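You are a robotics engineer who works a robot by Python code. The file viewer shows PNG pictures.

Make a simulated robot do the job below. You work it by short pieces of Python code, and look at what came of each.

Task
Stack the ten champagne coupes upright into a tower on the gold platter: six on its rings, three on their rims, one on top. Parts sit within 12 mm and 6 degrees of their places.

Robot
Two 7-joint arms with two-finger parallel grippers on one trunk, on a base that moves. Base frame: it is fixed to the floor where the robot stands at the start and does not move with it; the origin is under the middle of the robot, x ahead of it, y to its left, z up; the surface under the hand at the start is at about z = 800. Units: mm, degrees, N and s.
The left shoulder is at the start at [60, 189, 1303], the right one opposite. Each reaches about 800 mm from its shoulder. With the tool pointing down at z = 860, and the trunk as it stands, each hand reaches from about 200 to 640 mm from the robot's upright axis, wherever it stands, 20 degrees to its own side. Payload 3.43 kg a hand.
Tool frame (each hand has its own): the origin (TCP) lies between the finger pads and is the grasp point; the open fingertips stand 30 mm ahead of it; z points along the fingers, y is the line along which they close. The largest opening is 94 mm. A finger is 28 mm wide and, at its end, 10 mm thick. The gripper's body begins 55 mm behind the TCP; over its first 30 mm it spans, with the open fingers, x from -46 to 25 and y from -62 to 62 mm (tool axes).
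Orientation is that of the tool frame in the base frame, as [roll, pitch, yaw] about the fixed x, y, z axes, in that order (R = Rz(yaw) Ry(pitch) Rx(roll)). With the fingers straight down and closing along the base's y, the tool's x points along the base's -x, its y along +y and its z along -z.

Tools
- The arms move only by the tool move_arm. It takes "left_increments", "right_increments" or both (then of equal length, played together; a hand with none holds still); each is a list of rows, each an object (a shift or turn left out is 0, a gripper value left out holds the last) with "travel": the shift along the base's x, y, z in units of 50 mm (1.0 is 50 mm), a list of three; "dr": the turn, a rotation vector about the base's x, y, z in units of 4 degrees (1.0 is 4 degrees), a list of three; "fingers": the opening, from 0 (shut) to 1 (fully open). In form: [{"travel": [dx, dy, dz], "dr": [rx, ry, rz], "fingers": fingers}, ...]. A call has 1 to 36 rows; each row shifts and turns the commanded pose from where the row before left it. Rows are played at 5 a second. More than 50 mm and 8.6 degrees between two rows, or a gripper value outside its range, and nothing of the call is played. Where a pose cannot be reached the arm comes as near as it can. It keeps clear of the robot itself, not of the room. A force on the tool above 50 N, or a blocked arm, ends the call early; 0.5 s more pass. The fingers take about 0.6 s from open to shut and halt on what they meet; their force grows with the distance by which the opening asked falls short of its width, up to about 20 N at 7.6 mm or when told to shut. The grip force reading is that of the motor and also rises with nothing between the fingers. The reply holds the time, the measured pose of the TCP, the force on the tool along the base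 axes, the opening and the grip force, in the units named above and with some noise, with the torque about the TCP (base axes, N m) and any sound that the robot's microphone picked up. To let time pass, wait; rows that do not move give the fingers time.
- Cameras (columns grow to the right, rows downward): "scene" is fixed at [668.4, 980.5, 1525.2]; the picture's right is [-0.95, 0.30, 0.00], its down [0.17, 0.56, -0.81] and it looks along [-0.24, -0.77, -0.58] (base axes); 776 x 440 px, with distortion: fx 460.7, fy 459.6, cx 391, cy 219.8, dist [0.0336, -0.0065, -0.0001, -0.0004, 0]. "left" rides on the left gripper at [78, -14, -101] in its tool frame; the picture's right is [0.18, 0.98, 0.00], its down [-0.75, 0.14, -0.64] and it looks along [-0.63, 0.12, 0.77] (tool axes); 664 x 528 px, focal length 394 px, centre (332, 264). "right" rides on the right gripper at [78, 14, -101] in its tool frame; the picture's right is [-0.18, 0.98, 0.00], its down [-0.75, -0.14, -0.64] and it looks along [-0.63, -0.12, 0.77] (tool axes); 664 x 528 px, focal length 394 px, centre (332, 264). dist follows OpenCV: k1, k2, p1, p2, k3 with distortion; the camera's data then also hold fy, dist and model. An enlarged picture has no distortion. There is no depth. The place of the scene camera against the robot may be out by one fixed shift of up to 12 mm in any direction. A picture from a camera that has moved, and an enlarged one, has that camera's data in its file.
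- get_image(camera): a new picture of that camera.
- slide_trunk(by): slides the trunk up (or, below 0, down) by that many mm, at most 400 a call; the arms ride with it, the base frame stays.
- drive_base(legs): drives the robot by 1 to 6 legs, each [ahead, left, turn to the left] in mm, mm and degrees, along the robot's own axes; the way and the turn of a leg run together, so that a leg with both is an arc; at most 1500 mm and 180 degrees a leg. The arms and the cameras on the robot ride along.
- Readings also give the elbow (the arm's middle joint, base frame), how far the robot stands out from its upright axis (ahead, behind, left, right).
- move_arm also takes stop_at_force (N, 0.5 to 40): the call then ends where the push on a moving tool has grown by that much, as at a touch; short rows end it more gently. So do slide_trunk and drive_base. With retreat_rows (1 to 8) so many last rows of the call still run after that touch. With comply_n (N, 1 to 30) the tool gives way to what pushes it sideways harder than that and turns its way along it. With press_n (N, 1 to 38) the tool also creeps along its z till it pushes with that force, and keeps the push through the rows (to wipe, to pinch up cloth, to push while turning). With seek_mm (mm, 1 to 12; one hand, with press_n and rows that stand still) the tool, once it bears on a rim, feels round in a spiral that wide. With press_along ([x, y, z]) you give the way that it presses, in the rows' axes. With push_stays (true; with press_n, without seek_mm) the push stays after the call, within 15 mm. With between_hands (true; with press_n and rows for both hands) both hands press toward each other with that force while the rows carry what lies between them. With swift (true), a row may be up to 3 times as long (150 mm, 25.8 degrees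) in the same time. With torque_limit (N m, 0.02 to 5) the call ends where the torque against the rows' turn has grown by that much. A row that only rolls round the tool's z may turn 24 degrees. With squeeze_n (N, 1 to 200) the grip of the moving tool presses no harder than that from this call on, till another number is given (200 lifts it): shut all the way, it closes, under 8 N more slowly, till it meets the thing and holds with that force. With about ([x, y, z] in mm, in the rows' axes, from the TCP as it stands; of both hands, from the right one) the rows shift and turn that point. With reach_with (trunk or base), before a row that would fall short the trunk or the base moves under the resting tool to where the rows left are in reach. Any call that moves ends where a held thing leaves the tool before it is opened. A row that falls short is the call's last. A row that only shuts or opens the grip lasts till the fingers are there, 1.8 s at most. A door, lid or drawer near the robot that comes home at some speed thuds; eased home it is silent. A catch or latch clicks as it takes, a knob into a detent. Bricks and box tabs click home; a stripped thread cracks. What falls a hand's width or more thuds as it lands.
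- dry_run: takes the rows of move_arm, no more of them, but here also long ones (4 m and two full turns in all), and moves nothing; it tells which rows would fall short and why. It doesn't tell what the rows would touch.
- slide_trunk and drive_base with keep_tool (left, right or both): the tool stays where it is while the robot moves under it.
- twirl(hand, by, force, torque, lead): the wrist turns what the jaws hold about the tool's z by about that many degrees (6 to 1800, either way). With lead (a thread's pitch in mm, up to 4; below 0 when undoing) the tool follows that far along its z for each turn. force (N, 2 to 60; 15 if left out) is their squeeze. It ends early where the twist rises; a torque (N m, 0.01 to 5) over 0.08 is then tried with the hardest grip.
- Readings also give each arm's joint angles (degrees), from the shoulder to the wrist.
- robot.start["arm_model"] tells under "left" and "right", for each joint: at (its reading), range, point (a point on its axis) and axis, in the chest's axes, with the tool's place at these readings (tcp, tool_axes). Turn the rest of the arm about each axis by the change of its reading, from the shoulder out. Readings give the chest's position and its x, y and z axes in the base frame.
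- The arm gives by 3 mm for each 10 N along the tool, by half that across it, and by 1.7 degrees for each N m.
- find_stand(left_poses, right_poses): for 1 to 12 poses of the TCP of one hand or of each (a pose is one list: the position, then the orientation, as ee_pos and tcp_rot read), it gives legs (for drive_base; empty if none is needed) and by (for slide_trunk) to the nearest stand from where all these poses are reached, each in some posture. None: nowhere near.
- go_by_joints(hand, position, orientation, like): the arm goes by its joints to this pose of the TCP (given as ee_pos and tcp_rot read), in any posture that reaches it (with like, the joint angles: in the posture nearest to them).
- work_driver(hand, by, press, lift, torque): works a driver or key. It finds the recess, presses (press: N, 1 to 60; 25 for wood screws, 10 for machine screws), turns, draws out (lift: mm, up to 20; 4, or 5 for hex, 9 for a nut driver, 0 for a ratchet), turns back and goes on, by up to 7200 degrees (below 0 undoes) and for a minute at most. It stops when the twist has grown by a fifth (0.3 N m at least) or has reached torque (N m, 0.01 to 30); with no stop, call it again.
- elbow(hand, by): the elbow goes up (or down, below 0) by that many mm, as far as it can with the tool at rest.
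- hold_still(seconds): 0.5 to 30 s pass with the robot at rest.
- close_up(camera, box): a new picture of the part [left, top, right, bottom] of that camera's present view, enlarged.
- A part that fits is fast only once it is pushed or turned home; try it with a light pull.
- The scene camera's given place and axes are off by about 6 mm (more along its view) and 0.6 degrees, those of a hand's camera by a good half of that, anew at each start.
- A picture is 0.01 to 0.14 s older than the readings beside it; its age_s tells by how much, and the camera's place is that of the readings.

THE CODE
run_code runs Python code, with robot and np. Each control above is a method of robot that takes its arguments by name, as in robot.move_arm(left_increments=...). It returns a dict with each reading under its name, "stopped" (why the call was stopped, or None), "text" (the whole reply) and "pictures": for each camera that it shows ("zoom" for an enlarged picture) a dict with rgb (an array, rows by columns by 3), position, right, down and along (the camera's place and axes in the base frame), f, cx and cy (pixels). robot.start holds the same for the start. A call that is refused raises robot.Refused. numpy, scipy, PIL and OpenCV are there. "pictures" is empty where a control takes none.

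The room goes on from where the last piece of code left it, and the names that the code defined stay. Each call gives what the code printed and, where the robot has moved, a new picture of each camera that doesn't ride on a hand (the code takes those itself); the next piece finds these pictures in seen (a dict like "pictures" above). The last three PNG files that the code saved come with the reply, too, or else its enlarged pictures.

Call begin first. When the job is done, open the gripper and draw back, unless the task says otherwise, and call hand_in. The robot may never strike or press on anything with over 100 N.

Request:
begin()

```text
The code runs in /workdir/runs/start0.
time_s: 0.0
left_ee_pos: [432.5, 326.1, 1050.7]
left_tcp_rot: [-179.9, -0.1, -180.0]
left_wrist_force: [0.0, -1.1, 1.1]
left_moment: [-0.04, 0.02, 0.04]
left_grip_width: 94.0
left_finger_force: 0.0
left_joint angles: [20.3, 36.3, 21.7, 96.4, 0.0, 25.5, -20.3]
left_elbow: [291.9, 273.6, 1488.3]
right_ee_pos: [381.5, -346.5, 1034.3]
right_tcp_rot: [180.0, -0.1, -179.9]
right_wrist_force: [-0.3, 0.7, 0.7]
right_moment: [0.02, -0.01, 0.02]
right_grip_width: 93.9
right_finger_force: 0.1
right_joint angles: [26.2, 30.9, 29.8, 100.6, 0.0, 18.6, -26.2]
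right_elbow: [273.4, -293.2, 1484.6]
trunk travel left (down, up): [-875.0, 115.0]
robot x, y, heading: [0.0, 2.1, 0.1]
stands out: [484.0, 230.0, 388.0, 409.0]
chest position: [2.9, -0.4, 1302.7]
chest axes: [[1.0, 0.0, -0.0018], [0.0, 1.0, 0.0001], [0.0018, -0.0001, 1.0]]
at 0 s; pictures: scene
```

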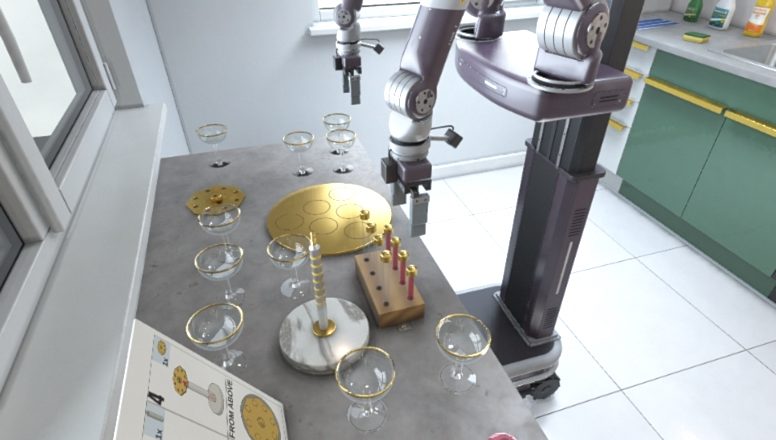

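```python
import PIL.Image as Im, cv2, json
print({k:v for k,v in robot.start.items() if k not in('pictures','text')})
for c in ['left','right','scene']:
    r=robot.get_image(camera=c)
    p=r['pictures'][c]
    print(c,{k:v for k,v in p.items() if k!='rgb'})
    if c!='scene': Im.fromarray(p['rgb']).save(c+'.png')
r=robot.close_up(camera='scene',box=[130,90,530,440])
Im.fromarray(r['pictures']['zoom']['rgb']).save('z.png')
print({k:v for k,v in r['pictures']['zoom'].items() if k!='rgb'}, r['pictures']['zoom']['rgb'].shape)
```

```text
{'stopped': None, 'time_s': 0.0, 'left_ee_pos': [432.5, 326.1, 1050.7], 'left_tcp_rot': [-179.9, -0.1, -180.0], 'left_wrist_force': [0.0, -1.1, 1.1], 'left_moment': [-0.04, 0.02, 0.04], 'left_grip_width': 94.0, 'left_finger_force': 0.0, 'left_joint angles': [20.3, 36.3, 21.7, 96.4, 0.0, 25.5, -20.3], 'left_elbow': [291.9, 273.6, 1488.3], 'right_ee_pos': [381.5, -346.5, 1034.3], 'right_tcp_rot': [180.0, -0.1, -179.9], 'right_wrist_force': [-0.3, 0.7, 0.7], 'right_moment': [0.02, -0.01, 0.02], 'right_grip_width': 93.9, 'right_finger_force': 0.1, 'right_joint angles': [26.2, 30.9, 29.8, 100.6, 0.0, 18.6, -26.2], 'right_elbow': [273.4, -293.2, 1484.6], 'trunk travel left (down, up)': [-875.0, 115.0], 'robot x, y, heading': [0.0, 2.1, 0.1], 'stands out': [484.0, 230.0, 388.0, 409.0], 'chest position': [2.9, -0.4, 1302.7], 'chest axes': [[1.0, 0.0, -0.0018], [0.0, 1.0, 0.0001], [0.0018, -0.0001, 1.0]], 'arm_model': {'left': {'at': [20.28, 36.29, 21.74, 96.4, 0.03, 25.53, -20.31], 'range': [[-129.0, 129.0], [-18.0, 155.0], [-26.0, 95.0], [2.0, 147.0], [-164.0, 164.0], [-115.0, 55.0], [-172.0, 172.0]], 'point': [[57.9, 188.9, -99.5], [57.7, 188.9, 0.5], [145.6, 221.5, 128.6], [289.0, 274.5, 183.5], [353.5, 298.3, 120.5], [428.3, 325.8, -45.3], [428.5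, 325.8, -115.3]], 'axis': [[-0.0018, 0.0001, 1.0], [-0.3466, 0.938, -0.0007], [-0.3466, 0.938, -0.0007], [-0.3466, 0.938, -0.0007], [-0.4064, -0.1495, 0.9014], [-0.347, 0.9379, -0.0009], [-0.0024, 0.0001, 1.0]], 'slides': [False, False, False, False, False, False, False], 'tcp': [428.8, 325.8, -250.3], 'tool_axes': [[-1.0, 0.0001, -0.0024], [0.0001, 1.0, -0.0001], [0.0024, -0.0001, -1.0]]}, 'right': {'at': [26.23, 30.93, 29.84, 100.58, 0.01, 18.62, -26.25], 'range': [[-129.0, 129.0], [-18.0, 155.0], [-26.0, 95.0], [2.0, 147.0], [-164.0, 164.0], [-115.0, 55.0], [-172.0, 172.0]], 'point': [[57.9, -188.7, -99.5], [57.7, -188.7, 0.5], [130.6, -224.8, 136.8], [270.0, -293.5, 184.4], [324.4, -320.3, 113.6], [377.5, -346.3, -60.6], [377.7, -346.3, -130.6]], 'axis': [[0.0018, -0.0001, -1.0], [0.442, 0.897, 0.0007], [0.442, 0.897, 0.0007], [0.442, 0.897, 0.0007], [0.2887, -0.1415, -0.9469], [0.4421, 0.8969, 0.0008], [0.0025, -0.0004, -1.0]], 'slides': [False, False, False, False, False, False, False], 'tcp': [378.0, -346.4, -265.6], 'tool_axes': [[-1.0, -0.0001, -0.0025], [-0.0001, 1.0, -0.0004], [0.0025, -0.0004, -1.0]]}}}
left {'position': array([ 354.1,  311.6, 1151.5]), 'right': array([-0.1847,  0.9828,  0.0026]), 'down': array([0.7544, 0.1401, 0.6413]), 'along': array([ 0.6298,  0.1204, -0.7674]), 'f': 393.6, 'cx': 332.0, 'cy': 264.0, 'age_s': 0.04}
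right {'position': array([ 304.8, -330. , 1136.1]), 'right': array([ 1.841e-01,  9.829e-01, -9.000e-04]), 'down': array([ 0.7546, -0.1407,  0.6409]), 'along': array([ 0.6299, -0.1187, -0.7676]), 'f': 393.6, 'cx': 332.0, 'cy': 264.0, 'age_s': 0.048}
scene {'position': array([ 668.4,  980.5, 1525.2]), 'right': array([-0.9548,  0.2973,  0.    ]), 'down': array([ 0.1738,  0.5581, -0.8114]), 'along': array([-0.2412, -0.7747, -0.5845]), 'f': 460.7, 'cx': 391.0, 'cy': 219.8, 'fy': 459.6, 'dist': array([ 0.0336, -0.0065, -0.0001, -0.0004,  0.    ]), 'model': 'radial', 'age_s': 0.043}
{'position': array([ 668.4,  980.5, 1525.2]), 'right': array([-0.9548,  0.2973,  0.    ]), 'down': array([ 0.1738,  0.5581, -0.8114]), 'along': array([-0.2412, -0.7747, -0.5845]), 'f': 584.7, 'cx': 463.8, 'cy': 164.5, 'age_s': 0.043} (443, 776, 3)
at 0 s; pictures: left.png, right.png, z.png
```

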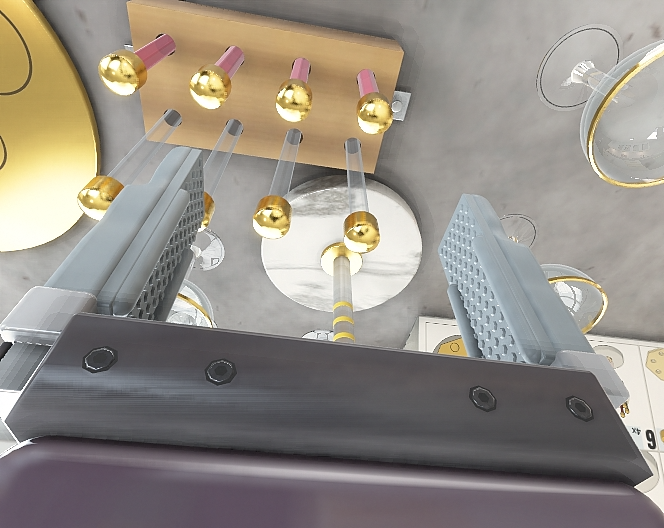

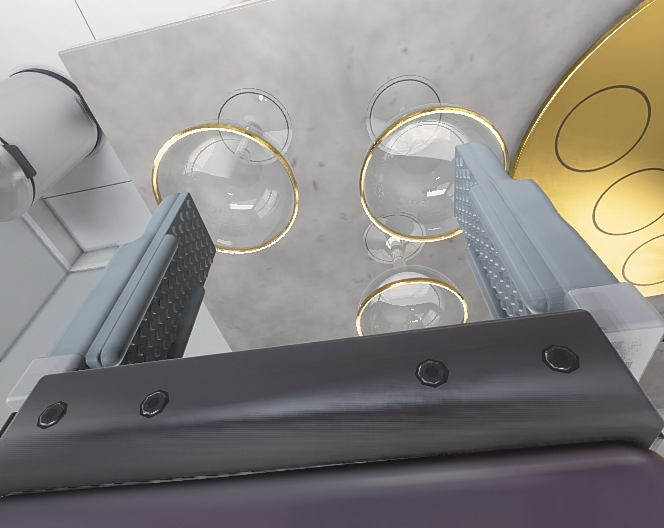

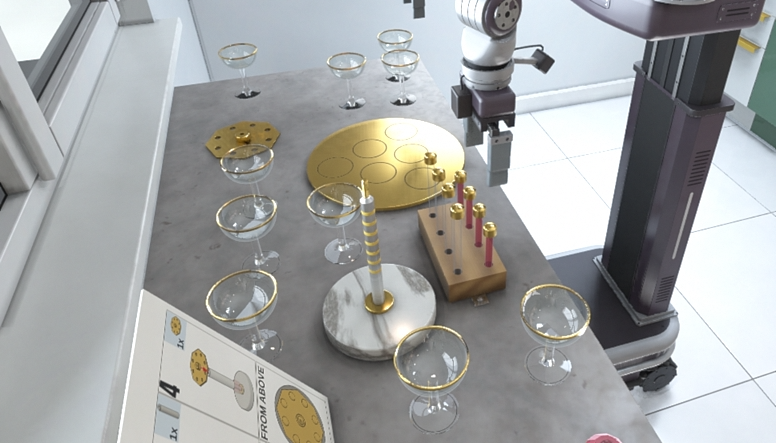

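```python
Z={}
for n,b in dict(a=[180,100,400,225],b=[180,170,400,295],c=[170,220,390,345],d=[310,300,530,440],e=[170,280,390,405]).items():
    r=robot.close_up(camera='scene',box=b)
    Z[n]=r['pictures']['zoom']
    print(n,{k:v for k,v in Z[n].items() if k in('f','cx','cy')},Z[n]['rgb'].shape)
for n in 'abc': Im.fromarray(Z[n]['rgb']).save('z%s.png'%n)
```

```text
a {'f': 1631.0, 'cx': 742.7, 'cy': 424.0} (443, 776, 3)
b {'f': 1628.8, 'cx': 742.3, 'cy': 176.2} (443, 776, 3)
c {'f': 1631.0, 'cx': 777.7, 'cy': -0.7} (443, 776, 3)
d {'f': 1466.1, 'cx': 296.2, 'cy': -255.1} (443, 776, 3)
e {'f': 1634.1, 'cx': 778.3, 'cy': -212.5} (443, 776, 3)
at 0 s; pictures: za.png, zb.png, zc.png
```

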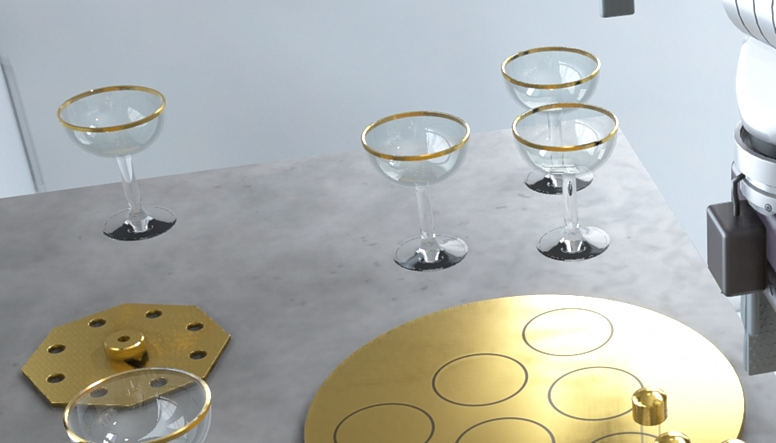

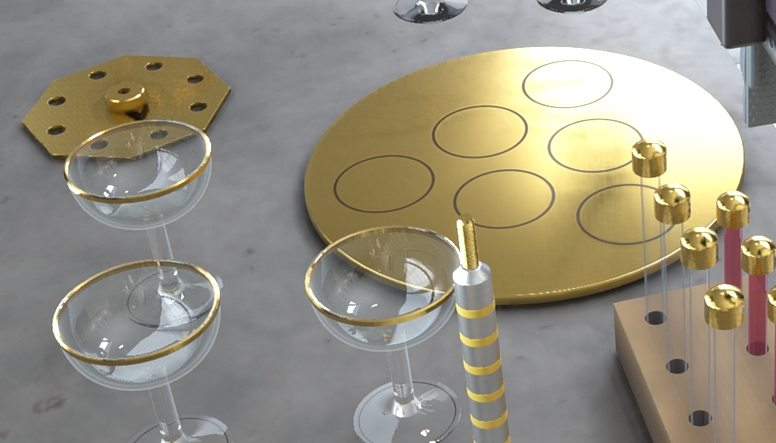

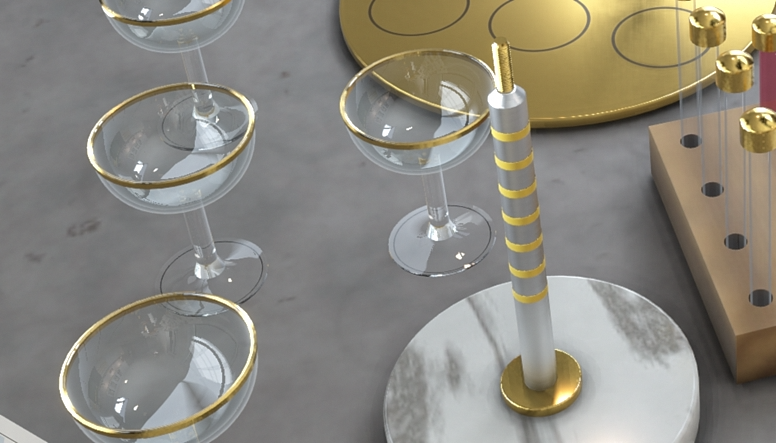

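```python
for n in 'de': Im.fromarray(Z[n]['rgb']).save('z%s.png'%n)
print(robot.start['text'])
```

```text
time_s: 0.0
left_ee_pos: [432.5, 326.1, 1050.7]
left_tcp_rot: [-179.9, -0.1, -180.0]
left_wrist_force: [0.0, -1.1, 1.1]
left_moment: [-0.04, 0.02, 0.04]
left_grip_width: 94.0
left_finger_force: 0.0
left_joint angles: [20.3, 36.3, 21.7, 96.4, 0.0, 25.5, -20.3]
left_elbow: [291.9, 273.6, 1488.3]
right_ee_pos: [381.5, -346.5, 1034.3]
right_tcp_rot: [180.0, -0.1, -179.9]
right_wrist_force: [-0.3, 0.7, 0.7]
right_moment: [0.02, -0.01, 0.02]
right_grip_width: 93.9
right_finger_force: 0.1
right_joint angles: [26.2, 30.9, 29.8, 100.6, 0.0, 18.6, -26.2]
right_elbow: [273.4, -293.2, 1484.6]
trunk travel left (down, up): [-875.0, 115.0]
robot x, y, heading: [0.0, 2.1, 0.1]
stands out: [484.0, 230.0, 388.0, 409.0]
chest position: [2.9, -0.4, 1302.7]
chest axes: [[1.0, 0.0, -0.0018], [0.0, 1.0, 0.0001], [0.0018, -0.0001, 1.0]]
at 0 s; pictures: zd.png, ze.png
```

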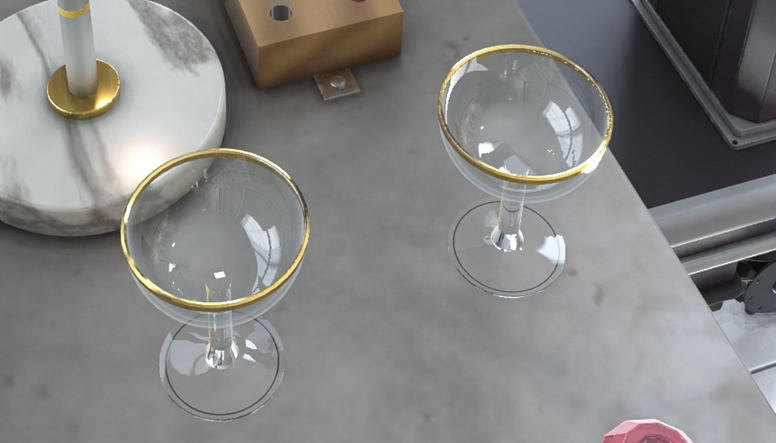

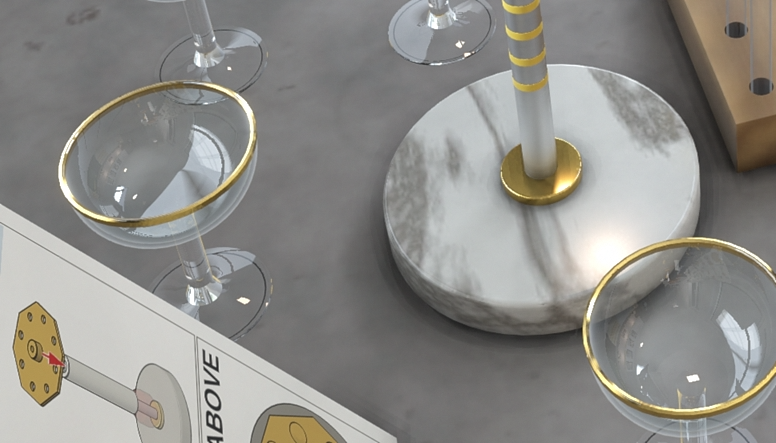

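```python
from scipy.spatial.transform import Rotation as Rot
def ray(p,u,v):
    d=p['along']+p['right']*(u-p['cx'])/p['f']+p['down']*(v-p['cy'])/p['f']
    return d/np.linalg.norm(d)
def onz(p,u,v,z):
    d=ray(p,u,v); o=p['position']; return o+d*(z-o[2])/d[2]
def proj(p,X):
    X=np.atleast_2d(X)-p['position']
    A=np.linalg.inv(np.c_[p['right'],p['down'],p['along']])
    Y=X@A.T
    return np.c_[p['cx']+p['f']*Y[:,0]/Y[:,2],p['cy']+p['f']*Y[:,1]/Y[:,2]]
gl={'R4':('a',(140,222),(111.5,109)),'R3':('a',(430,252),(416,136)),'R2':('a',(573,243),(566,126)),'R1':('a',(558,179),(551,67)),
'L6':('b',(174,301),(138,162)),'L5':('c',(214,277),(171,135)),'L4':('e',(212,291),(158,154)),'L3':('c',(442,240),(418,100)),'L2':('d',(221,365),(216,230)),'L1':('d',(507,247),(526,114))}
for k,(n,f,t) in gl.items():
    p=Z[n];F=onz(p,*f,801)
    d=ray(p,*t);o=p['position']
    s=np.dot(F[:2]-o[:2],d[:2])/np.dot(d[:2],d[:2])
    print(k,F.round(0),(o+s*d).round(0))
for u,v in [(568,84),(480,131),(596,145),(384,183),(504,198),(628,214)]:
    print(onz(Z['b'],u,v,806).round(0))
print('ring', onz(Z['b'],454,200,806),onz(Z['b'],554,196,806))
print('plate',onz(Z['b'],305,190,806),onz(Z['b'],745,160,806),onz(Z['b'],550,47,806),onz(Z['b'],520,297,806))
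print('foot',onz(Z['d'],159,365,801),onz(Z['d'],284,365,801))
print('rim',onz(Z['d'],121,232,915),onz(Z['d'],311,228,915))
print('edge',onz(Z['a'],618,128,800),onz(Z['d'],776,430,800),onz(Z['a'],0,198,800))
print('post',onz(Z['c'],541,383,830))
print('block',onz(Z['c'],650,126,840),onz(Z['c'],736,333,840))
```

```text
R4 [ 803. -446.  801.] [ 804. -446.  913.]
R3 [ 557. -312.  801.] [ 557. -312.  914.]
R2 [ 432. -290.  801.] [ 431. -290.  915.]
R1 [ 419. -416.  801.] [ 418. -416.  915.]
L6 [786.  45. 801.] [786.  45. 918.]
L5 [787. 196. 801.] [788. 197. 916.]
L4 [793. 368. 801.] [797. 369. 910.]
L3 [649. 206. 801.] [649. 206. 915.]
L2 [576. 548. 801.] [575. 548. 917.]
L1 [401. 526. 801.] [400. 527. 916.]
[ 470. -139.  806.]
[550. -92. 806.]
[468. -46. 806.]
[631. -44. 806.]
[549.   1. 806.]
[466.  48. 806.]
ring [584.39137351  -7.4085117  806.        ] [512.66127227   9.70741609 806.        ]
plate [688.60887127 -52.97250865 806.        ] [363.32807569   7.61148141 806.        ] [ 471.69533382 -200.43071907  806.        ] [559.07353812 117.15739855 806.        ]
foot [607.24544387 538.28656388 801.        ] [543.69552159 558.07436435 801.        ]
rim [618.84771201 534.10802709 915.        ] [529.7448137  559.45574865 915.        ]
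edge [ 337.11464911 -510.08438959  800.        ] [312.8562073  666.98355791 800.        ] [ 928.78860767 -536.38297025  800.        ]
post [613.03869121 364.94833171 830.        ]
block [506.56074298 181.97903357 840.        ] [502.94168076 370.5260888  840.        ]
at 0 s; pictures: none, as the robot has not moved
```

```python
import time
AM=robot.start['arm_model']
def rotv(v): return Rot.from_rotvec(v).as_matrix()
def rpy2R(r): return Rot.from_euler('xyz',r,degrees=True).as_matrix()
def R2rpy(R): return Rot.from_matrix(R).as_euler('xyz',degrees=True)
def Rt(psi,th):
    p,t=np.radians(psi),np.radians(th)
    z=np.array([np.cos(t)*np.cos(p),np.cos(t)*np.sin(p),-np.sin(t)])
    x=np.array([np.sin(t)*np.cos(p),np.sin(t)*np.sin(p),np.cos(t)])
    return np.c_[x,np.cross(z,x),z]
def fk(h,q,chest):
    m=AM[h];R=np.eye(3);t=np.zeros(3);P=[];A=[]
    for i in range(7):
        a=np.array(m['axis'][i]);a=a/np.linalg.norm(a);p=np.array(m['point'][i])
        P.append(R@p+t);A.append(R@a)
        Ri=rotv(a*np.radians(q[i]-m['at'][i]))
        t=R@(p-Ri@p)+t;R=R@Ri
    T=np.array(m['tool_axes']).T
    return np.array(P)+chest,np.array(A),R@np.array(m['tcp'])+t+chest,R@T
S=dict(robot.start)
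def upd(r):
    global S
    for k,v in r.items():
        if k not in('pictures','text'): S[k]=v
    return r
def pose(h): return np.array(S[h+'_ee_pos'],float),rpy2R(S[h+'_tcp_rot'])
L=[]
for i in range(6):
    r=robot.hold_still(seconds=0.5);upd(r)
    print(r['left_ee_pos'],r['left_tcp_rot'],r['right_ee_pos'],r['robot x, y, heading'],r['chest position'],r['left_wrist_force'])
r=robot.get_image(camera='left');print(r.keys());print(r['text'])
for h in('left','right'):
    p=robot.get_image(camera=h)['pictures'][h]
    t,R=pose(h)
    print(R.T@(p['position']-t),(R.T@np.c_[p['right'],p['down'],p['along']]).T.round(4))
r=robot.close_up(camera='scene',box=[320,0,560,250]);Im.fromarray(r['pictures']['zoom']['rgb']).save('z.png')
r=robot.close_up(camera='scene',box=[420,0,720,430]);Im.fromarray(r['pictures']['zoom']['rgb']).save('z2.png')
```

```text
[432.7, 326.4, 1050.8] [-179.9, -0.1, -180.0] [381.7, -346.3, 1034.5] [0.0, 2.1, 0.1] [2.9, -0.4, 1302.7] [-0.1, 0.2, -0.5]
[432.7, 326.4, 1050.9] [-179.9, -0.1, -180.0] [381.6, -346.3, 1034.5] [0.0, 2.1, 0.1] [2.9, -0.4, 1302.7] [0.2, -0.4, 0.0]
[432.7, 326.4, 1050.9] [-179.9, -0.1, -180.0] [381.6, -346.3, 1034.5] [0.0, 2.1, 0.1] [2.9, -0.4, 1302.7] [-1.0, 0.1, -0.3]
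[432.7, 326.4, 1050.9] [-179.9, -0.1, -180.0] [381.6, -346.3, 1034.5] [0.0, 2.1, 0.1] [2.9, -0.4, 1302.7] [0.1, 0.5, 0.1]
[432.7, 326.4, 1050.9] [-179.9, -0.1, -180.0] [381.7, -346.3, 1034.5] [0.0, 2.1, 0.1] [2.9, -0.4, 1302.7] [-0.2, 0.6, -0.7]
[432.7, 326.4, 1050.9] [-179.9, -0.1, -180.0] [381.6, -346.3, 1034.5] [0.0, 2.1, 0.1] [2.9, -0.4, 1302.7] [-0.9, 0.2, 0.1]
dict_keys(['stopped', 'text', 'taken', 'pictures'])
taken
[  78.57598422  -14.77584231 -100.73737731] [[ 0.1847  0.9828 -0.0042]
 [-0.754   0.139  -0.6421]
 [-0.6303  0.1217  0.7668]]
[  76.64881805   16.63349249 -101.76637764] [[-1.858e-01  9.826e-01  7.000e-04]
 [-7.539e-01 -1.421e-01 -6.414e-01]
 [-6.302e-01 -1.197e-01  7.672e-01]]
at 3 s; pictures: scene, z.png, z2.png
```

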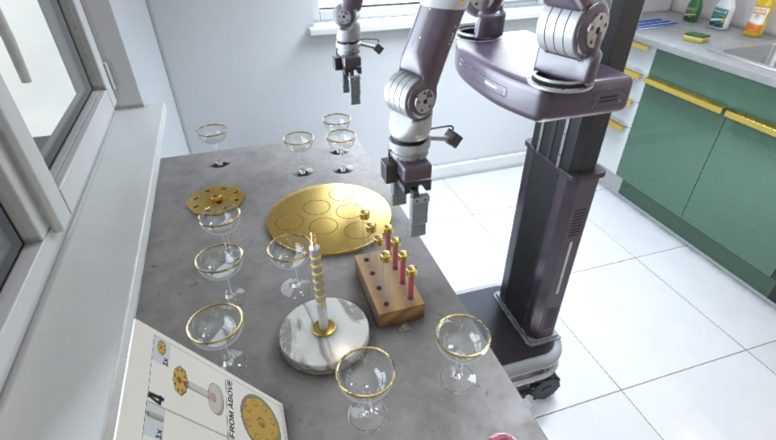

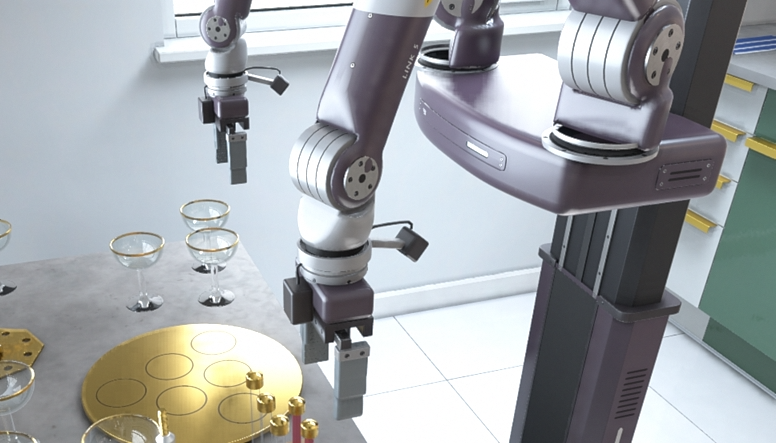

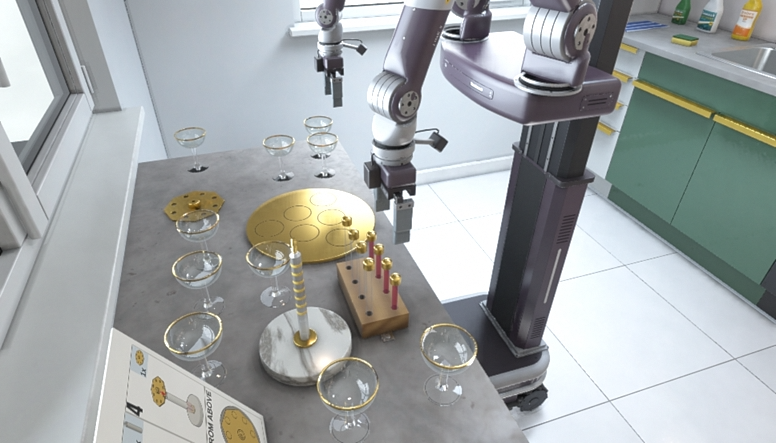

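```python
def mkrows(p0,R0,wps,step=25,astep=5,fingers=None):
    rows=[];path=[]
    for w in wps:
        p1=np.array(w[0],float);R1=R0 if w[1] is None else w[1]
        st=w[2] if len(w)>2 else step
        dv=Rot.from_matrix(R1@R0.T).as_rotvec(degrees=True);d=p1-p0
        n=int(max(1,np.ceil(np.linalg.norm(d)/st-1e-6),np.ceil(np.linalg.norm(dv)/astep-1e-6)))
        for i in range(n):
            row={'travel':[float(x) for x in d/n/50],'dr':[float(x) for x in dv/n/4]}
            if fingers is not None: row['fingers']=float(fingers)
            rows.append(row);path.append((p0+d*(i+1)/n,rotv(np.radians(dv)*(i+1)/n)@R0))
        p0,R0=p1,R1
    return rows,path
def st(h):
    p,R=pose(h)
    psi=np.degrees(np.arctan2(R[1,2],R[0,2]));th=np.degrees(np.arcsin(-R[2,2]));roll=np.degrees(np.arcsin(R[2,1]))
    print(h,'t=%.1f'%S['time_s'],p,'psi %.1f th %.1f yz %.1f'%(psi,th,roll),'F',S[h+'_wrist_force'],'w',S[h+'_grip_width'],S[h+'_finger_force'],'q',S[h+'_joint angles'],'chest z',S['chest position'][2],'stop:',S['stopped'])
BASEKEYS=None
def extra(r):
    keys=[k for k in robot.start.keys()]
    out=[l for l in r['text'].split('\n') if l.split(':')[0] not in keys]
    if out: print('   >>',' | '.join(out))
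def go(h,wps,step=25,astep=5,fingers=None,quiet=False,**kw):
    p,R=pose(h);rows,_=mkrows(p,R,wps,step,astep,fingers)
    while rows:
        r=upd(robot.move_arm(**{h+'_increments':rows[:36]},**kw));rows=rows[36:]
        if not quiet: extra(r)
        if r['stopped']: break
    if not quiet or r['stopped']: st(h)
    return r
def dry(h,wps,step=25,astep=5):
    p,R=pose(h);rows,_=mkrows(p,R,wps,step,astep)
    r=robot.dry_run(**{h+'_increments':rows[:36]});print(len(rows),r['text']);return r
PICS={}
def snap(h,name,save=True):
    p=robot.get_image(camera=h)['pictures'][h];p['pose']=pose(h);p['hand']=h;PICS[name]=p
    if save: Im.fromarray(p['rgb']).save(name+'.png')
    return p
def zoom(h,box,name,save=True):
    p=robot.close_up(camera=h,box=[int(round(b)) for b in box])['pictures']['zoom'];p['hand']=h
    if h!='scene': p['pose']=pose(h)
    PICS[name]=p
    if save: Im.fromarray(p['rgb']).save(name+'.png')
    return p
RD=np.diag([-1.,1,-1])
go('left',[([432,326,1230],RD)])
go('right',[([381,-300,1200],RD)])
snap('left','l1');snap('right','r1')
```

```text
>> left joints allow a turn about the tool's z of: [150.0, -190.0]
left t=5.2 [ 431.4  327.7 1230.1] psi -135.0 th 89.9 yz -0.1 F [0.4, -0.3, -0.2] w 94.0 0.1 q [20.5, 18.8, 10.9, 97.9, 0.0, 52.3, -20.5] chest z 1302.7 stop: None
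   >> right joints allow a turn about the tool's z of: [190.0, -150.0]
right t=7.7 [ 379.2 -300.7 1201.2] psi -179.9 th 89.9 yz 0.0 F [-0.7, -0.1, 1.0] w 93.9 0.0 q [19.3, 8.8, 19.5, 109.5, 0.0, 42.2, -19.3] chest z 1303.1 stop: None
at 8 s; pictures: scene, l1.png, r1.png
```

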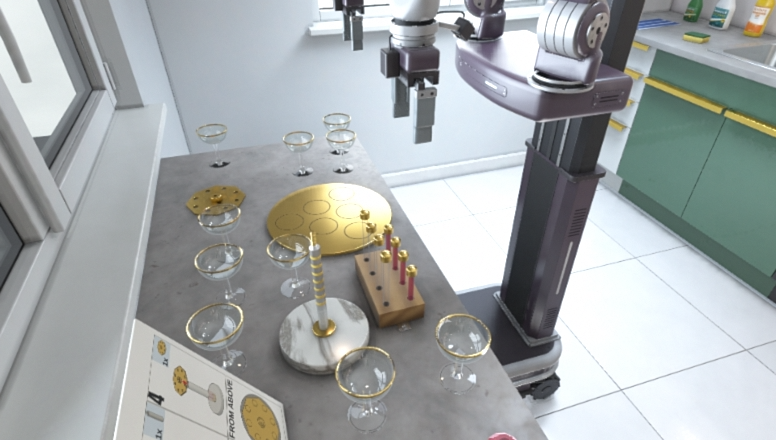

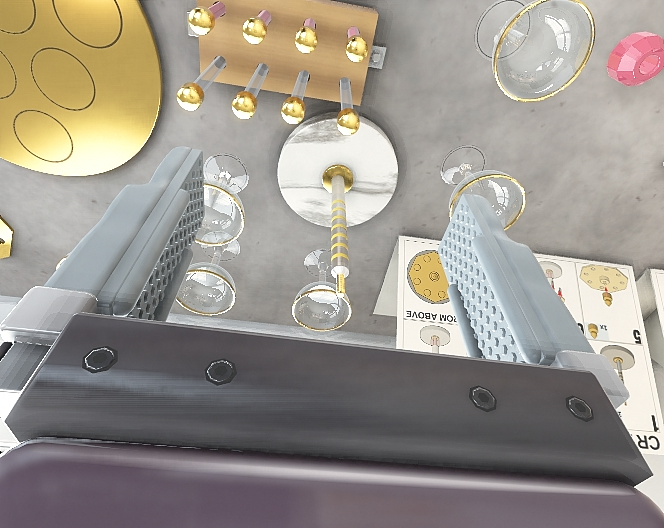

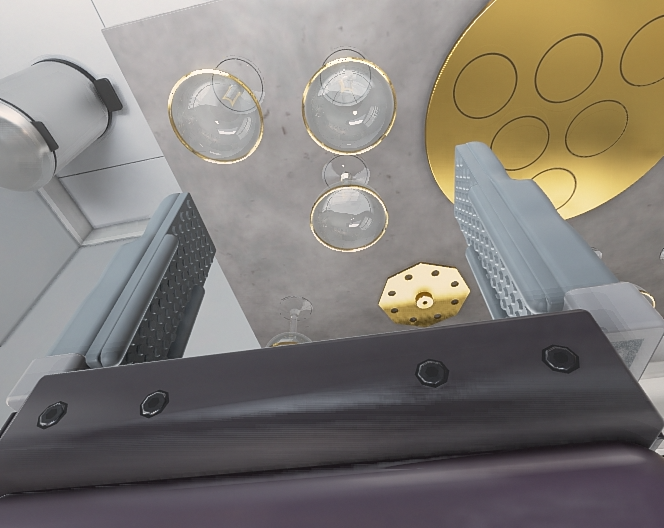

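```python
def tri(obs):
    A=np.zeros((3,3));b=np.zeros(3)
    for p,u,v in obs:
        d=ray(p,u,v);M=np.eye(3)-np.outer(d,d);A+=M;b+=M@p['position']
    X=np.linalg.solve(A,b)
    return X.round(0),[round(float(np.linalg.norm(np.cross(X-p['position'],ray(p,u,v)))),1) for p,u,v in obs]
l1=PICS['l1'];r1=PICS['r1']
print('post top',tri([(l1,342,296),(Z['b'],466,216)]))
print('post base',tri([(l1,338,178),(Z['c'],541,383)]))
print('pin clear 1',tri([(l1,190,97),(Z['b'],649,155)]))
print('pin clear 4',tri([(l1,348,122),(Z['b'],724,300)]))
print('pin pink 1',tri([(l1,201,20),(Z['b'],733,205)]))
print('pin pink 4',onz(l1,357,49,935))
print('block',[onz(l1,*q,845).round() for q in[(198,83),(363,106),(379,8)]])
print('marble',[onz(l1,*q,825).round() for q in[(277,168),(398,170),(338,112),(338,227)]])
print('card',[onz(l1,*q,800).round() for q in[(399,236),(374,314),(664,270)]])
sc=seen['scene']
print('card top',tri([(l1,396,350),(sc,134,320)]),tri([(l1,399,236),(sc,284,405)]))
print('pink',onz(l1,640,60,820))
print('oct',onz(r1,424,294,805),onz(r1,378,305,805))
print('rings',[onz(r1,*q,806).round() for q in[(485,86),(568,67),(521,144),(596,128)]],[onz(l1,*q,806).round() for q in[(62,78),(43,136)]])
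print('feet r',[onz(r1,*q,801).round() for q in[(238,83),(349,74),(346,174),(296,307)]])
print('feet l',[onz(l1,*q,801).round() for q in[(503,27),(463,165),(226,173),(320,265)]])
print('edge',onz(r1,103,30,800),onz(r1,254,343,800),onz(r1,220,2,800))
from scipy.optimize import least_squares
def ik(h,p,R,chest,q0,wq=0.02):
    rg=np.array(AM[h]['range'])
    def f(q):
        _,_,t,Rq=fk(h,q,chest)
        return np.r_[t-p,Rot.from_matrix(Rq@R.T).as_rotvec(degrees=True)*3,wq*(q-q0)]
    s=least_squares(f,np.clip(q0,rg[:,0]+1.1,rg[:,1]-1.1),bounds=(rg[:,0]+1,rg[:,1]-1))
    return s.x,np.linalg.norm(s.fun[:6])
ch=np.array(S['chest position'])
for h in('left','right'):
    print(fk(h,S[h+'_joint angles'],ch)[2],S[h+'_ee_pos'])
```

```text
post top (array([ 610.,  369., 1067.]), [2.7, 2.7])
post base (array([611., 368., 831.]), [2.6, 2.6])
pin clear 1 (array([485., 210., 971.]), [1.0, 1.0])
pin clear 4 (array([481., 351., 971.]), [1.1, 1.1])
pin pink 1 (array([434., 209., 922.]), [0.6, 0.6])
pin pink 4 [427.48668808 349.49116414 935.        ]
block [array([512., 184., 845.]), array([502., 379., 845.]), array([403., 372., 845.])]
marble [array([612., 284., 825.]), array([584., 449., 825.]), array([522., 352., 825.]), array([694., 386., 825.])]
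card [array([709., 492., 800.]), array([899., 499., 800.]), array([694., 975., 800.])]
card top (array([ 841.,  474., 1000.]), [57.2, 57.2]) (array([708., 490., 804.]), [0.8, 0.8])
pink [398.58675536 689.97268871 820.        ]
oct [ 807.12801094 -214.63014654  805.        ] [ 819.8669901  -297.02301031  805.        ]
rings [array([ 471., -131.,  806.]), array([467., -38., 806.]), array([554., -80., 806.]), array([549.,  11., 806.])] [array([550.,   8., 806.]), array([634., -36., 806.])]
feet r [array([ 415., -420.,  801.]), array([ 430., -288.,  801.]), array([ 556., -312.,  801.]), array([ 802., -445.,  801.])]
feet l [array([398., 524., 801.]), array([570., 546., 801.]), array([646., 209., 801.]), array([794., 374., 801.])]
edge [ 334.97988043 -548.87291075  800.        ] [ 887.88537074 -552.4470887   800.        ] [ 334.16942124 -411.82022524  800.        ]
[ 429.17328537  327.85082668 1231.64496875] [430.6, 327.9, 1228.6]
[ 377.94907429 -299.63853358 1202.37799103] [379.2, -300.7, 1201.2]
at 8 s; pictures: none, as the robot has not moved
```

```python
GL={'R1':(416,-419),'R2':(431,-289),'R3':(556,-312),'R4':(802,-445),'L1':(399,525),'L2':(572,547),'L3':(647,208),'L4':(794,372),'L5':(787,199),'L6':(786,48)}
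GL={k:np.array([*v,800.]) for k,v in GL.items()}
PL={'A':(633,-38,806),'B':(552,-85,806),'C':(550,8,806),'D':(471,-133,806),'E':(468,-40,806),'F':(467,54,806)}
PL={k:np.array(v,float) for k,v in PL.items()}
def upper():
    for k,t in dict(G='ABC',H='BDE',I='CEF',J='GHI').items(): PL[k]=np.mean([PL[c] for c in t],0)+[0,0,115]
upper()
def sd_cyl(X,c,r,z0,z1):
    a=np.hypot(X[:,0]-c[0],X[:,1]-c[1])-r;b=np.maximum(z0-X[:,2],X[:,2]-z1)
    return np.minimum(np.maximum(a,b),0)+np.hypot(np.maximum(a,0),np.maximum(b,0))
def sd_box(X,lo,hi):
    d=np.maximum(np.array(lo)-X,X-np.array(hi));return np.linalg.norm(np.maximum(d,0),axis=1)+np.minimum(d.max(1),0)
def sd_glass(X,g):
    z=g[2]
    return np.min([sd_cyl(X,g,33,z,z+6),sd_cyl(X,g,5,z,z+76),sd_cyl(X,g,22,z+73,z+80),sd_cyl(X,g,34,z+79,z+88),sd_cyl(X,g,42,z+87,z+98),sd_cyl(X,g,46,z+97,z+115)],0)
def obst(X,glasses):
    o={'table':sd_box(X,[330,-555,700],[950,1200,800]),'platter':sd_cyl(X,(525,-40),168,800,806),
       'post':sd_cyl(X,(611,368),13,800,1072),'marble':sd_cyl(X,(608,368),88,800,832),
       'block':sd_box(X,[400,172,800],[514,382,850]),'pinsC':sd_box(X,[470,196,800],[498,365,985]),'pinsP':sd_box(X,[415,196,800],[448,365,945]),
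       'card':np.minimum(sd_box(X,[700,485,800],[900,1000,900]),sd_box(X,[750,485,800],[900,1000,1100])),
       'oct':sd_cyl(X,(807,-215),85,800,825),'pink':sd_cyl(X,(398,690),45,800,870),'sill':sd_box(X,[930,-900,700],[1200,1200,2000])}
    for k,g in glasses.items(): o[k]=sd_glass(X,g)
    return o
def boxpts(lo,hi,d=10):
    g=[np.linspace(a,b,max(2,int(np.ceil((b-a)/d))+1)) for a,b in zip(lo,hi)]
    P=np.stack(np.meshgrid(*g,indexing='ij'),-1).reshape(-1,3)
    m=np.any((np.abs(P-lo)<1e-6)|(np.abs(P-hi)<1e-6),1);return P[m]
def cylpts(r,z0,z1,n=20,d=12):
    a=np.arange(n)*2*np.pi/n
    return np.concatenate([np.c_[r*np.cos(a),r*np.sin(a),np.full(n,z)] for z in np.linspace(z0,z1,max(2,int((z1-z0)/d)+1))])
def handpts(h,w):
    cy=-14 if h=='left' else 14
    return np.concatenate([boxpts([-14,w/2,-55],[14,w/2+14,30]),boxpts([-14,-w/2-14,-55],[14,-w/2,30]),boxpts([-46,-62,-85],[25,62,-55]),
      boxpts([-55,-45,-120],[30,45,-85]),cylpts(42,-170,-110),boxpts([58,cy-22,-135],[98,cy+22,-85])])
def glasspts():
    return np.concatenate([cylpts(33,0,3,24),cylpts(5,3,75,6),cylpts(32,84,84.1,24),cylpts(42,96,96.1,24),cylpts(46,110,115,36)])
GP=glasspts()
def clear(h,p,R,glasses,q=None,chest=None,w=40,held=None,n=3):
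    res={}
    def acc(tag,X,rad=0):
        for k,v in obst(X,glasses).items(): res[tag+':'+k]=float(np.min(v-rad))
    acc('hand',handpts(h,w)@R.T+p)
    acc('wrist',np.array([p-205*R[:,2]]),58)
    if q is not None:
        P,A,_,_=fk(h,q,chest)
        X=np.concatenate([np.linspace(P[5],P[3],12),np.linspace(P[3],P[2],6),np.linspace(P[2],P[1],6)])
        acc('arm',X,np.r_[np.full(11,48),np.full(13,65)])
    if held is not None: acc('held',(GP@held[1].T+held[0])@R.T+p)
    return [(k,round(v)) for k,v in sorted(res.items(),key=lambda kv:kv[1])[:n]]
TH=25;AH=12;GH=40
def gpose(g,psi,back=0,up=0,th=None):
    R=Rt(psi,TH if th is None else th)
    return np.array(g,float)+[0,0,GH+up]-AH*R[:,2]-back*np.array([np.cos(np.radians(psi)),np.sin(np.radians(psi)),0]),R
def bestik(h,p,R,cz,seeds):
    ch=np.array([2.9,-0.4,cz]);out=[]
    for s in seeds:
        q,e=ik(h,p,R,ch,np.array(s,float));out.append((e,q))
    return out,ch
for h,k,psi in [('left','L6',10),('left','L3',45),('left','L5',15),('left','L4',45),('left','L1',65),('left','A',0),('left','B',0),('left','F',0),('left','I',0),('right','R2',-35),('right','R1',-50),('right','R3',-28),('right','R4',-38),('right','D',-10),('right','E',0),('right','G',0),('right','H',0)]:
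    g=GL.get(k,PL.get(k));p,R=gpose(g,psi)
    for cz in(1303,1150):
        o,ch=bestik(h,p,R,cz,[[0,50,30,70,-30,-45,-150],[0,50,30,70,30,-45,150]])
        e,q=min(o,key=lambda t:t[0])
        print(h,k,psi,cz,round(e,1),q.round(),clear(h,p,R,{kk:v for kk,v in GL.items() if kk!=k},q,ch,n=4))
```

```text
left L6 10 1303 71.9 [-16. 123. -12.  20.  56. -19. 138.] [('hand:table', 20), ('hand:platter', 25), ('wrist:platter', 68), ('hand:L5', 70)]
left L6 10 1150 6.2 [-18. 111. -12.  20.  87. -24. 106.] [('hand:table', 20), ('hand:platter', 25), ('wrist:platter', 68), ('hand:L5', 70)]
left L3 45 1303 0.3 [-15. 125.  -9.  22.  86. -52. 133.] [('hand:block', 13), ('hand:table', 20), ('hand:platter', 25), ('hand:pinsC', 35)]
left L3 45 1150 0.0 [-15.  72.  23.  58.  75. -54. 150.] [('hand:block', 13), ('hand:table', 20), ('hand:platter', 25), ('hand:pinsC', 35)]
left L5 15 1303 57.1 [ -3. 124. -12.  20.  42. -17. 147.] [('wrist:L3', -22), ('arm:pinsC', -13), ('hand:L3', -9), ('hand:table', 20)]
left L5 15 1150 0.0 [ -4.  95.   2.  35.  51. -23. 140.] [('wrist:L3', -22), ('arm:L3', -12), ('hand:L3', -9), ('arm:pinsC', -5)]
left L4 45 1303 95.0 [  8. 122. -12.  20.  69. -22. 130.] [('wrist:L3', -41), ('arm:pinsC', -11), ('hand:marble', -2), ('hand:L3', 1)]
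left L4 45 1150 34.1 [  6. 111. -12.  20.  92. -29. 106.] [('arm:pinsC', -47), ('wrist:L3', -41), ('arm:L3', -21), ('hand:marble', -2)]
left L1 65 1303 0.1 [ 32.  76.  73.  17.  38. -54. 171.] [('hand:block', 16), ('hand:table', 20), ('hand:pinsP', 37), ('wrist:pinsP', 41)]
left L1 65 1150 0.1 [ 32.  29.  87.  50.  38. -54. 171.] [('hand:block', 16), ('hand:table', 20), ('hand:pinsP', 37), ('wrist:pinsP', 41)]
left A 0 1303 0.0 [-31. 106.  11.  35.  44. -42. 158.] [('hand:platter', 20), ('hand:table', 26), ('wrist:platter', 74), ('wrist:table', 80)]
left A 0 1150 0.0 [-31.  64.  30.  62.  41. -46. 163.] [('hand:platter', 20), ('hand:table', 26), ('wrist:platter', 74), ('wrist:table', 80)]
left B 0 1303 0.0 [-43.  96.  22.  44.  51. -52. 164.] [('hand:platter', 20), ('hand:table', 26), ('wrist:platter', 74), ('wrist:table', 80)]
left B 0 1150 0.0 [-43.  59.  36.  69.  50. -53. 166.] [('hand:platter', 20), ('hand:table', 26), ('wrist:platter', 74), ('wrist:table', 80)]
left F 0 1303 0.1 [ -33.   91.   21.   84.   30.  -79. -171.] [('hand:platter', 20), ('hand:table', 26), ('hand:block', 56), ('hand:pinsP', 80)]
left F 0 1150 0.0 [ -33.   57.   32.  108.   30.  -79. -171.] [('hand:platter', 20), ('hand:table', 26), ('hand:block', 56), ('hand:pinsP', 80)]
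left I 0 1303 0.0 [-37.  38.  87.  43.  42. -55. 171.] [('hand:pinsP', 127), ('hand:pinsC', 131), ('hand:platter', 135), ('hand:table', 141)]
left I 0 1150 0.0 [-37.  17.  59.  92.  42. -55. 171.] [('hand:pinsP', 127), ('hand:pinsC', 131), ('hand:platter', 135), ('hand:table', 141)]
right R2 -35 1303 0.0 [  -4.   82.   47.   69.   35.  -79. -169.] [('hand:table', 20), ('hand:platter', 35), ('hand:R1', 64), ('hand:R3', 68)]
right R2 -35 1150 0.0 [  -4.   47.   53.  100.   35.  -80. -168.] [('hand:table', 20), ('hand:platter', 35), ('hand:R1', 64), ('hand:R3', 68)]
right R1 -50 1303 0.1 [  19.   93.   20.   84.   28.  -80. -171.] [('hand:R2', -7), ('hand:table', 20), ('wrist:R2', 40), ('arm:R2', 50)]
right R1 -50 1150 0.0 [  19.   57.   35.  106.   28.  -80. -171.] [('hand:R2', -7), ('hand:table', 20), ('wrist:R2', 40), ('arm:R2', 50)]
right R3 -28 1303 0.1 [  5.  79.  70.  13.  28. -49. 171.] [('wrist:R2', -16), ('hand:R2', -9), ('arm:R2', -6), ('hand:table', 20)]
right R3 -28 1150 0.1 [  5.  32.  86.  44.  28. -49. 171.] [('wrist:R2', -16), ('hand:R2', -9), ('arm:R2', -6), ('hand:table', 20)]
right R4 -38 1303 107.2 [ 16. 121. -12.  20.  51. -15. 141.] [('wrist:R3', -9), ('hand:table', 20), ('arm:R3', 32), ('hand:oct', 43)]
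right R4 -38 1150 42.7 [ 14. 110. -12.  20.  82. -17. 108.] [('arm:R3', -20), ('wrist:R3', -9), ('hand:table', 20), ('arm:R2', 24)]
right D -10 1303 0.0 [ -23.   85.   35.   76.   30.  -79. -171.] [('hand:platter', 20), ('hand:table', 26), ('hand:R2', 60), ('wrist:table', 89)]
right D -10 1150 0.0 [ -23.   50.   44.  103.   30.  -79. -171.] [('hand:platter', 20), ('hand:table', 26), ('hand:R2', 60), ('wrist:table', 89)]
right E 0 1303 0.1 [-35.  71.  92.   5.  40. -55. 171.] [('hand:platter', 20), ('hand:table', 26), ('wrist:table', 92), ('wrist:platter', 99)]
right E 0 1150 0.0 [ -35.   58.   29.  108.   32.  -78. -171.] [('hand:platter', 20), ('hand:table', 26), ('wrist:table', 92), ('wrist:platter', 99)]
right G 0 1303 0.0 [-25.  49.  68.  46.  30. -50. 171.] [('hand:platter', 135), ('hand:table', 141), ('hand:R2', 154), ('hand:L6', 155)]
right G 0 1150 0.0 [-25.  32.  41.  91.  30. -50. 171.] [('hand:platter', 135), ('hand:table', 141), ('hand:R2', 154), ('hand:L6', 155)]
right H 0 1303 3.2 [ -23.   87.  -10.  124.   21.  -84. -171.] [('hand:R2', 101), ('hand:platter', 135), ('hand:table', 141), ('hand:R3', 154)]
right H 0 1150 0.1 [-23.  -6.  86.  82.  28. -49. 171.] [('hand:R2', 101), ('hand:platter', 135), ('hand:table', 141), ('hand:R3', 154)]
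at 8 s; pictures: none, as the robot has not moved
```

```python
def Rz(a): return rotv(np.radians([0,0,a]))
def Ry(a): return rotv(np.radians([0,a,0]))
wp=[([300,-480,1130],RD),([190,-520,1020],Rz(45)@RD)]
r=dry('right',wp);print(r.keys())
go('right',wp)
snap('right','r2')
```

```text
18 every row is in reach
dict_keys(['stopped', 'text', 'every row is in reach', 'pictures'])
   >> right joints allow a turn about the tool's z of: [280.0, -50.0]
right t=12.4 [ 191.3 -520.  1022.7] psi 134.9 th 89.7 yz 0.3 F [0.3, 0.7, -0.1] w 93.9 0.1 q [68.4, 32.2, 31.5, 99.1, 0.1, 17.3, -113.4] chest z 1301.6 stop: None
at 12 s; pictures: scene, r2.png
```

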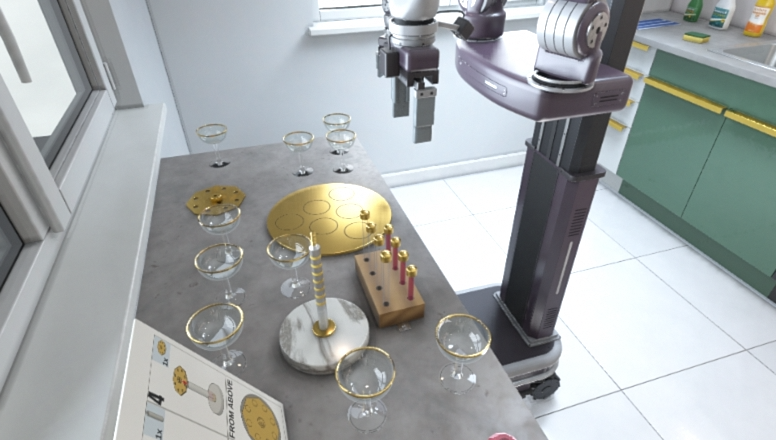

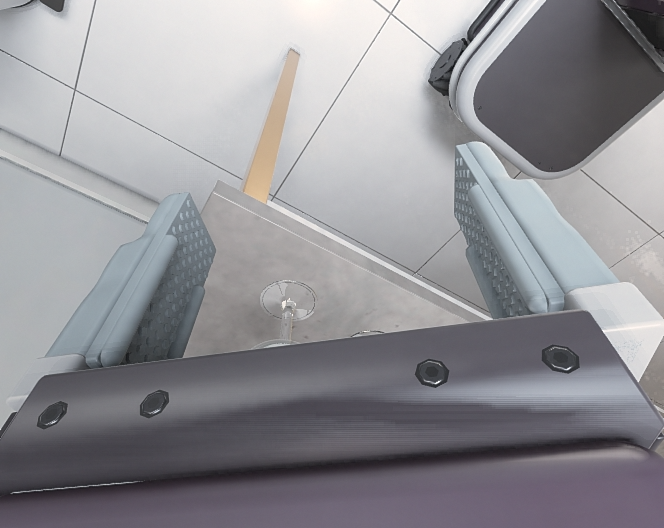

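```python
r2=PICS['r2']
print('leg',onz(r2,293,50,0),'base',[onz(r2,*q,200).round() for q in[(452,100),(500,160),(560,178),(660,100)]])
print('corner',onz(r2,215,193,800),onz(r2,218,181,780))
sc=seen['scene']
print('chest',[onz(sc,*q,1195).round() for q in[(457,42),(480,72),(520,88),(572,98),(630,85)]])
print('trunk',onz(sc,497,325,210),onz(sc,530,355,210))
go('right',[([120,-540,1200],Rz(-30)@RD)])
go('left',[([400,60,1220],RD)])
snap('left','l2')
for cz in(1303,1200):
  for T in([520,0,1100],[560,0,1100],[560,0,1000]):
    q,e=ik('left',np.array(T,float),Rt(15,25),np.array([2.9,-.4,cz]),np.array([-30,40,40,60,50,-45,150.]));print(cz,T,q.round(),round(e,1))
print(S['stands out'])
```

```text
leg [ 367.7265501  -511.67847553    0.        ] base [array([ 210., -170.,  200.]), array([247.,  35., 200.]), array([194., 204., 200.]), array([-55., 223., 200.])]
corner [ 339.63921018 -546.72230698  800.        ] [ 338.93679329 -548.68852052  780.        ]
chest [array([ 127., -172., 1195.]), array([ 178.,   68., 1195.]), array([ 145.,  183., 1195.]), array([  77.,  262., 1195.]), array([ -81.,  235., 1195.])]
trunk [-51.23193999  -8.49431803 210.        ] [-96.26095164 147.18070976 210.        ]
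   >> right joints allow a turn about the tool's z of: [220.0, -120.0]
right t=16.0 [ 117.8 -539.9 1198.1] psi -86.4 th 89.6 yz -0.3 F [0.0, -0.2, 1.0] w 93.9 0.0 q [80.7, 11.1, 19.8, 105.9, -0.1, 42.6, -50.5] chest z 1301.6 stop: None
   >> left joints allow a turn about the tool's z of: [190.0, -150.0]
left t=19.3 [ 398.7   57.6 1218.5] psi 180.0 th 89.9 yz 0.0 F [0.1, -0.1, -0.9] w 94.0 0.1 q [-20.8, 13.0, 14.5, 105.1, 0.0, 47.3, 20.8] chest z 1303.3 stop: None
1303 [520, 0, 1100] [-40.  30.  52.  78.  65. -55. 160.] 0.0
1303 [560, 0, 1100] [-37.  35.  48.  72.  65. -52. 155.] 0.0
1303 [560, 0, 1000] [-37.  54.  48.  59.  61. -54. 162.] 0.0
1200 [520, 0, 1100] [-40.  16.  44.  89.  73. -51. 148.] 0.0
1200 [560, 0, 1100] [-36.  22.  41.  83.  72. -48. 143.] 0.0
1200 [560, 0, 1000] [-37.  35.  48.  73.  65. -52. 155.] 0.0
[451.0, 230.0, 272.0, 601.0]
at 19 s; pictures: scene, l2.png
```

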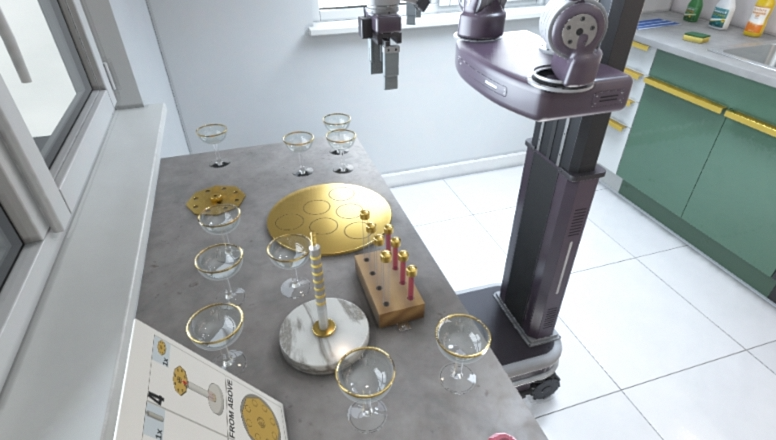

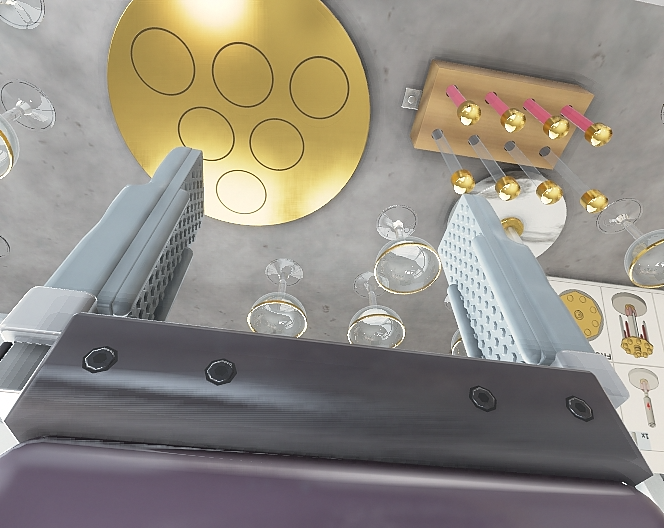

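```python
zoom('left',[115,15,365,225],'cal_l0')
R=Rt(15,45);T=np.array([520,0,1180.])
q,e=ik('left',T,R,np.array(S['chest position']),np.array([-30,30,40,70,50,-45,150.]));print(q.round(),e)
r=upd(robot.go_by_joints(hand='left',position=T.tolist(),orientation=R2rpy(R).tolist(),like=q.tolist()));extra(r);st('left')
snap('left','l3')
```

```text
[-35.  22.  28.  93.  95. -33. 124.] 0.02645580357350839
left t=21.5 [ 5.1890e+02 -2.0000e-01  1.1801e+03] psi 15.0 th 45.0 yz -0.1 F [0.9, -0.7, -0.1] w 94.0 0.0 q [-35.2, 21.6, 29.6, 93.0, 94.6, -33.1, 124.8] chest z 1304.5 stop: None
at 21 s; pictures: scene, cal_l0.png, l3.png
```

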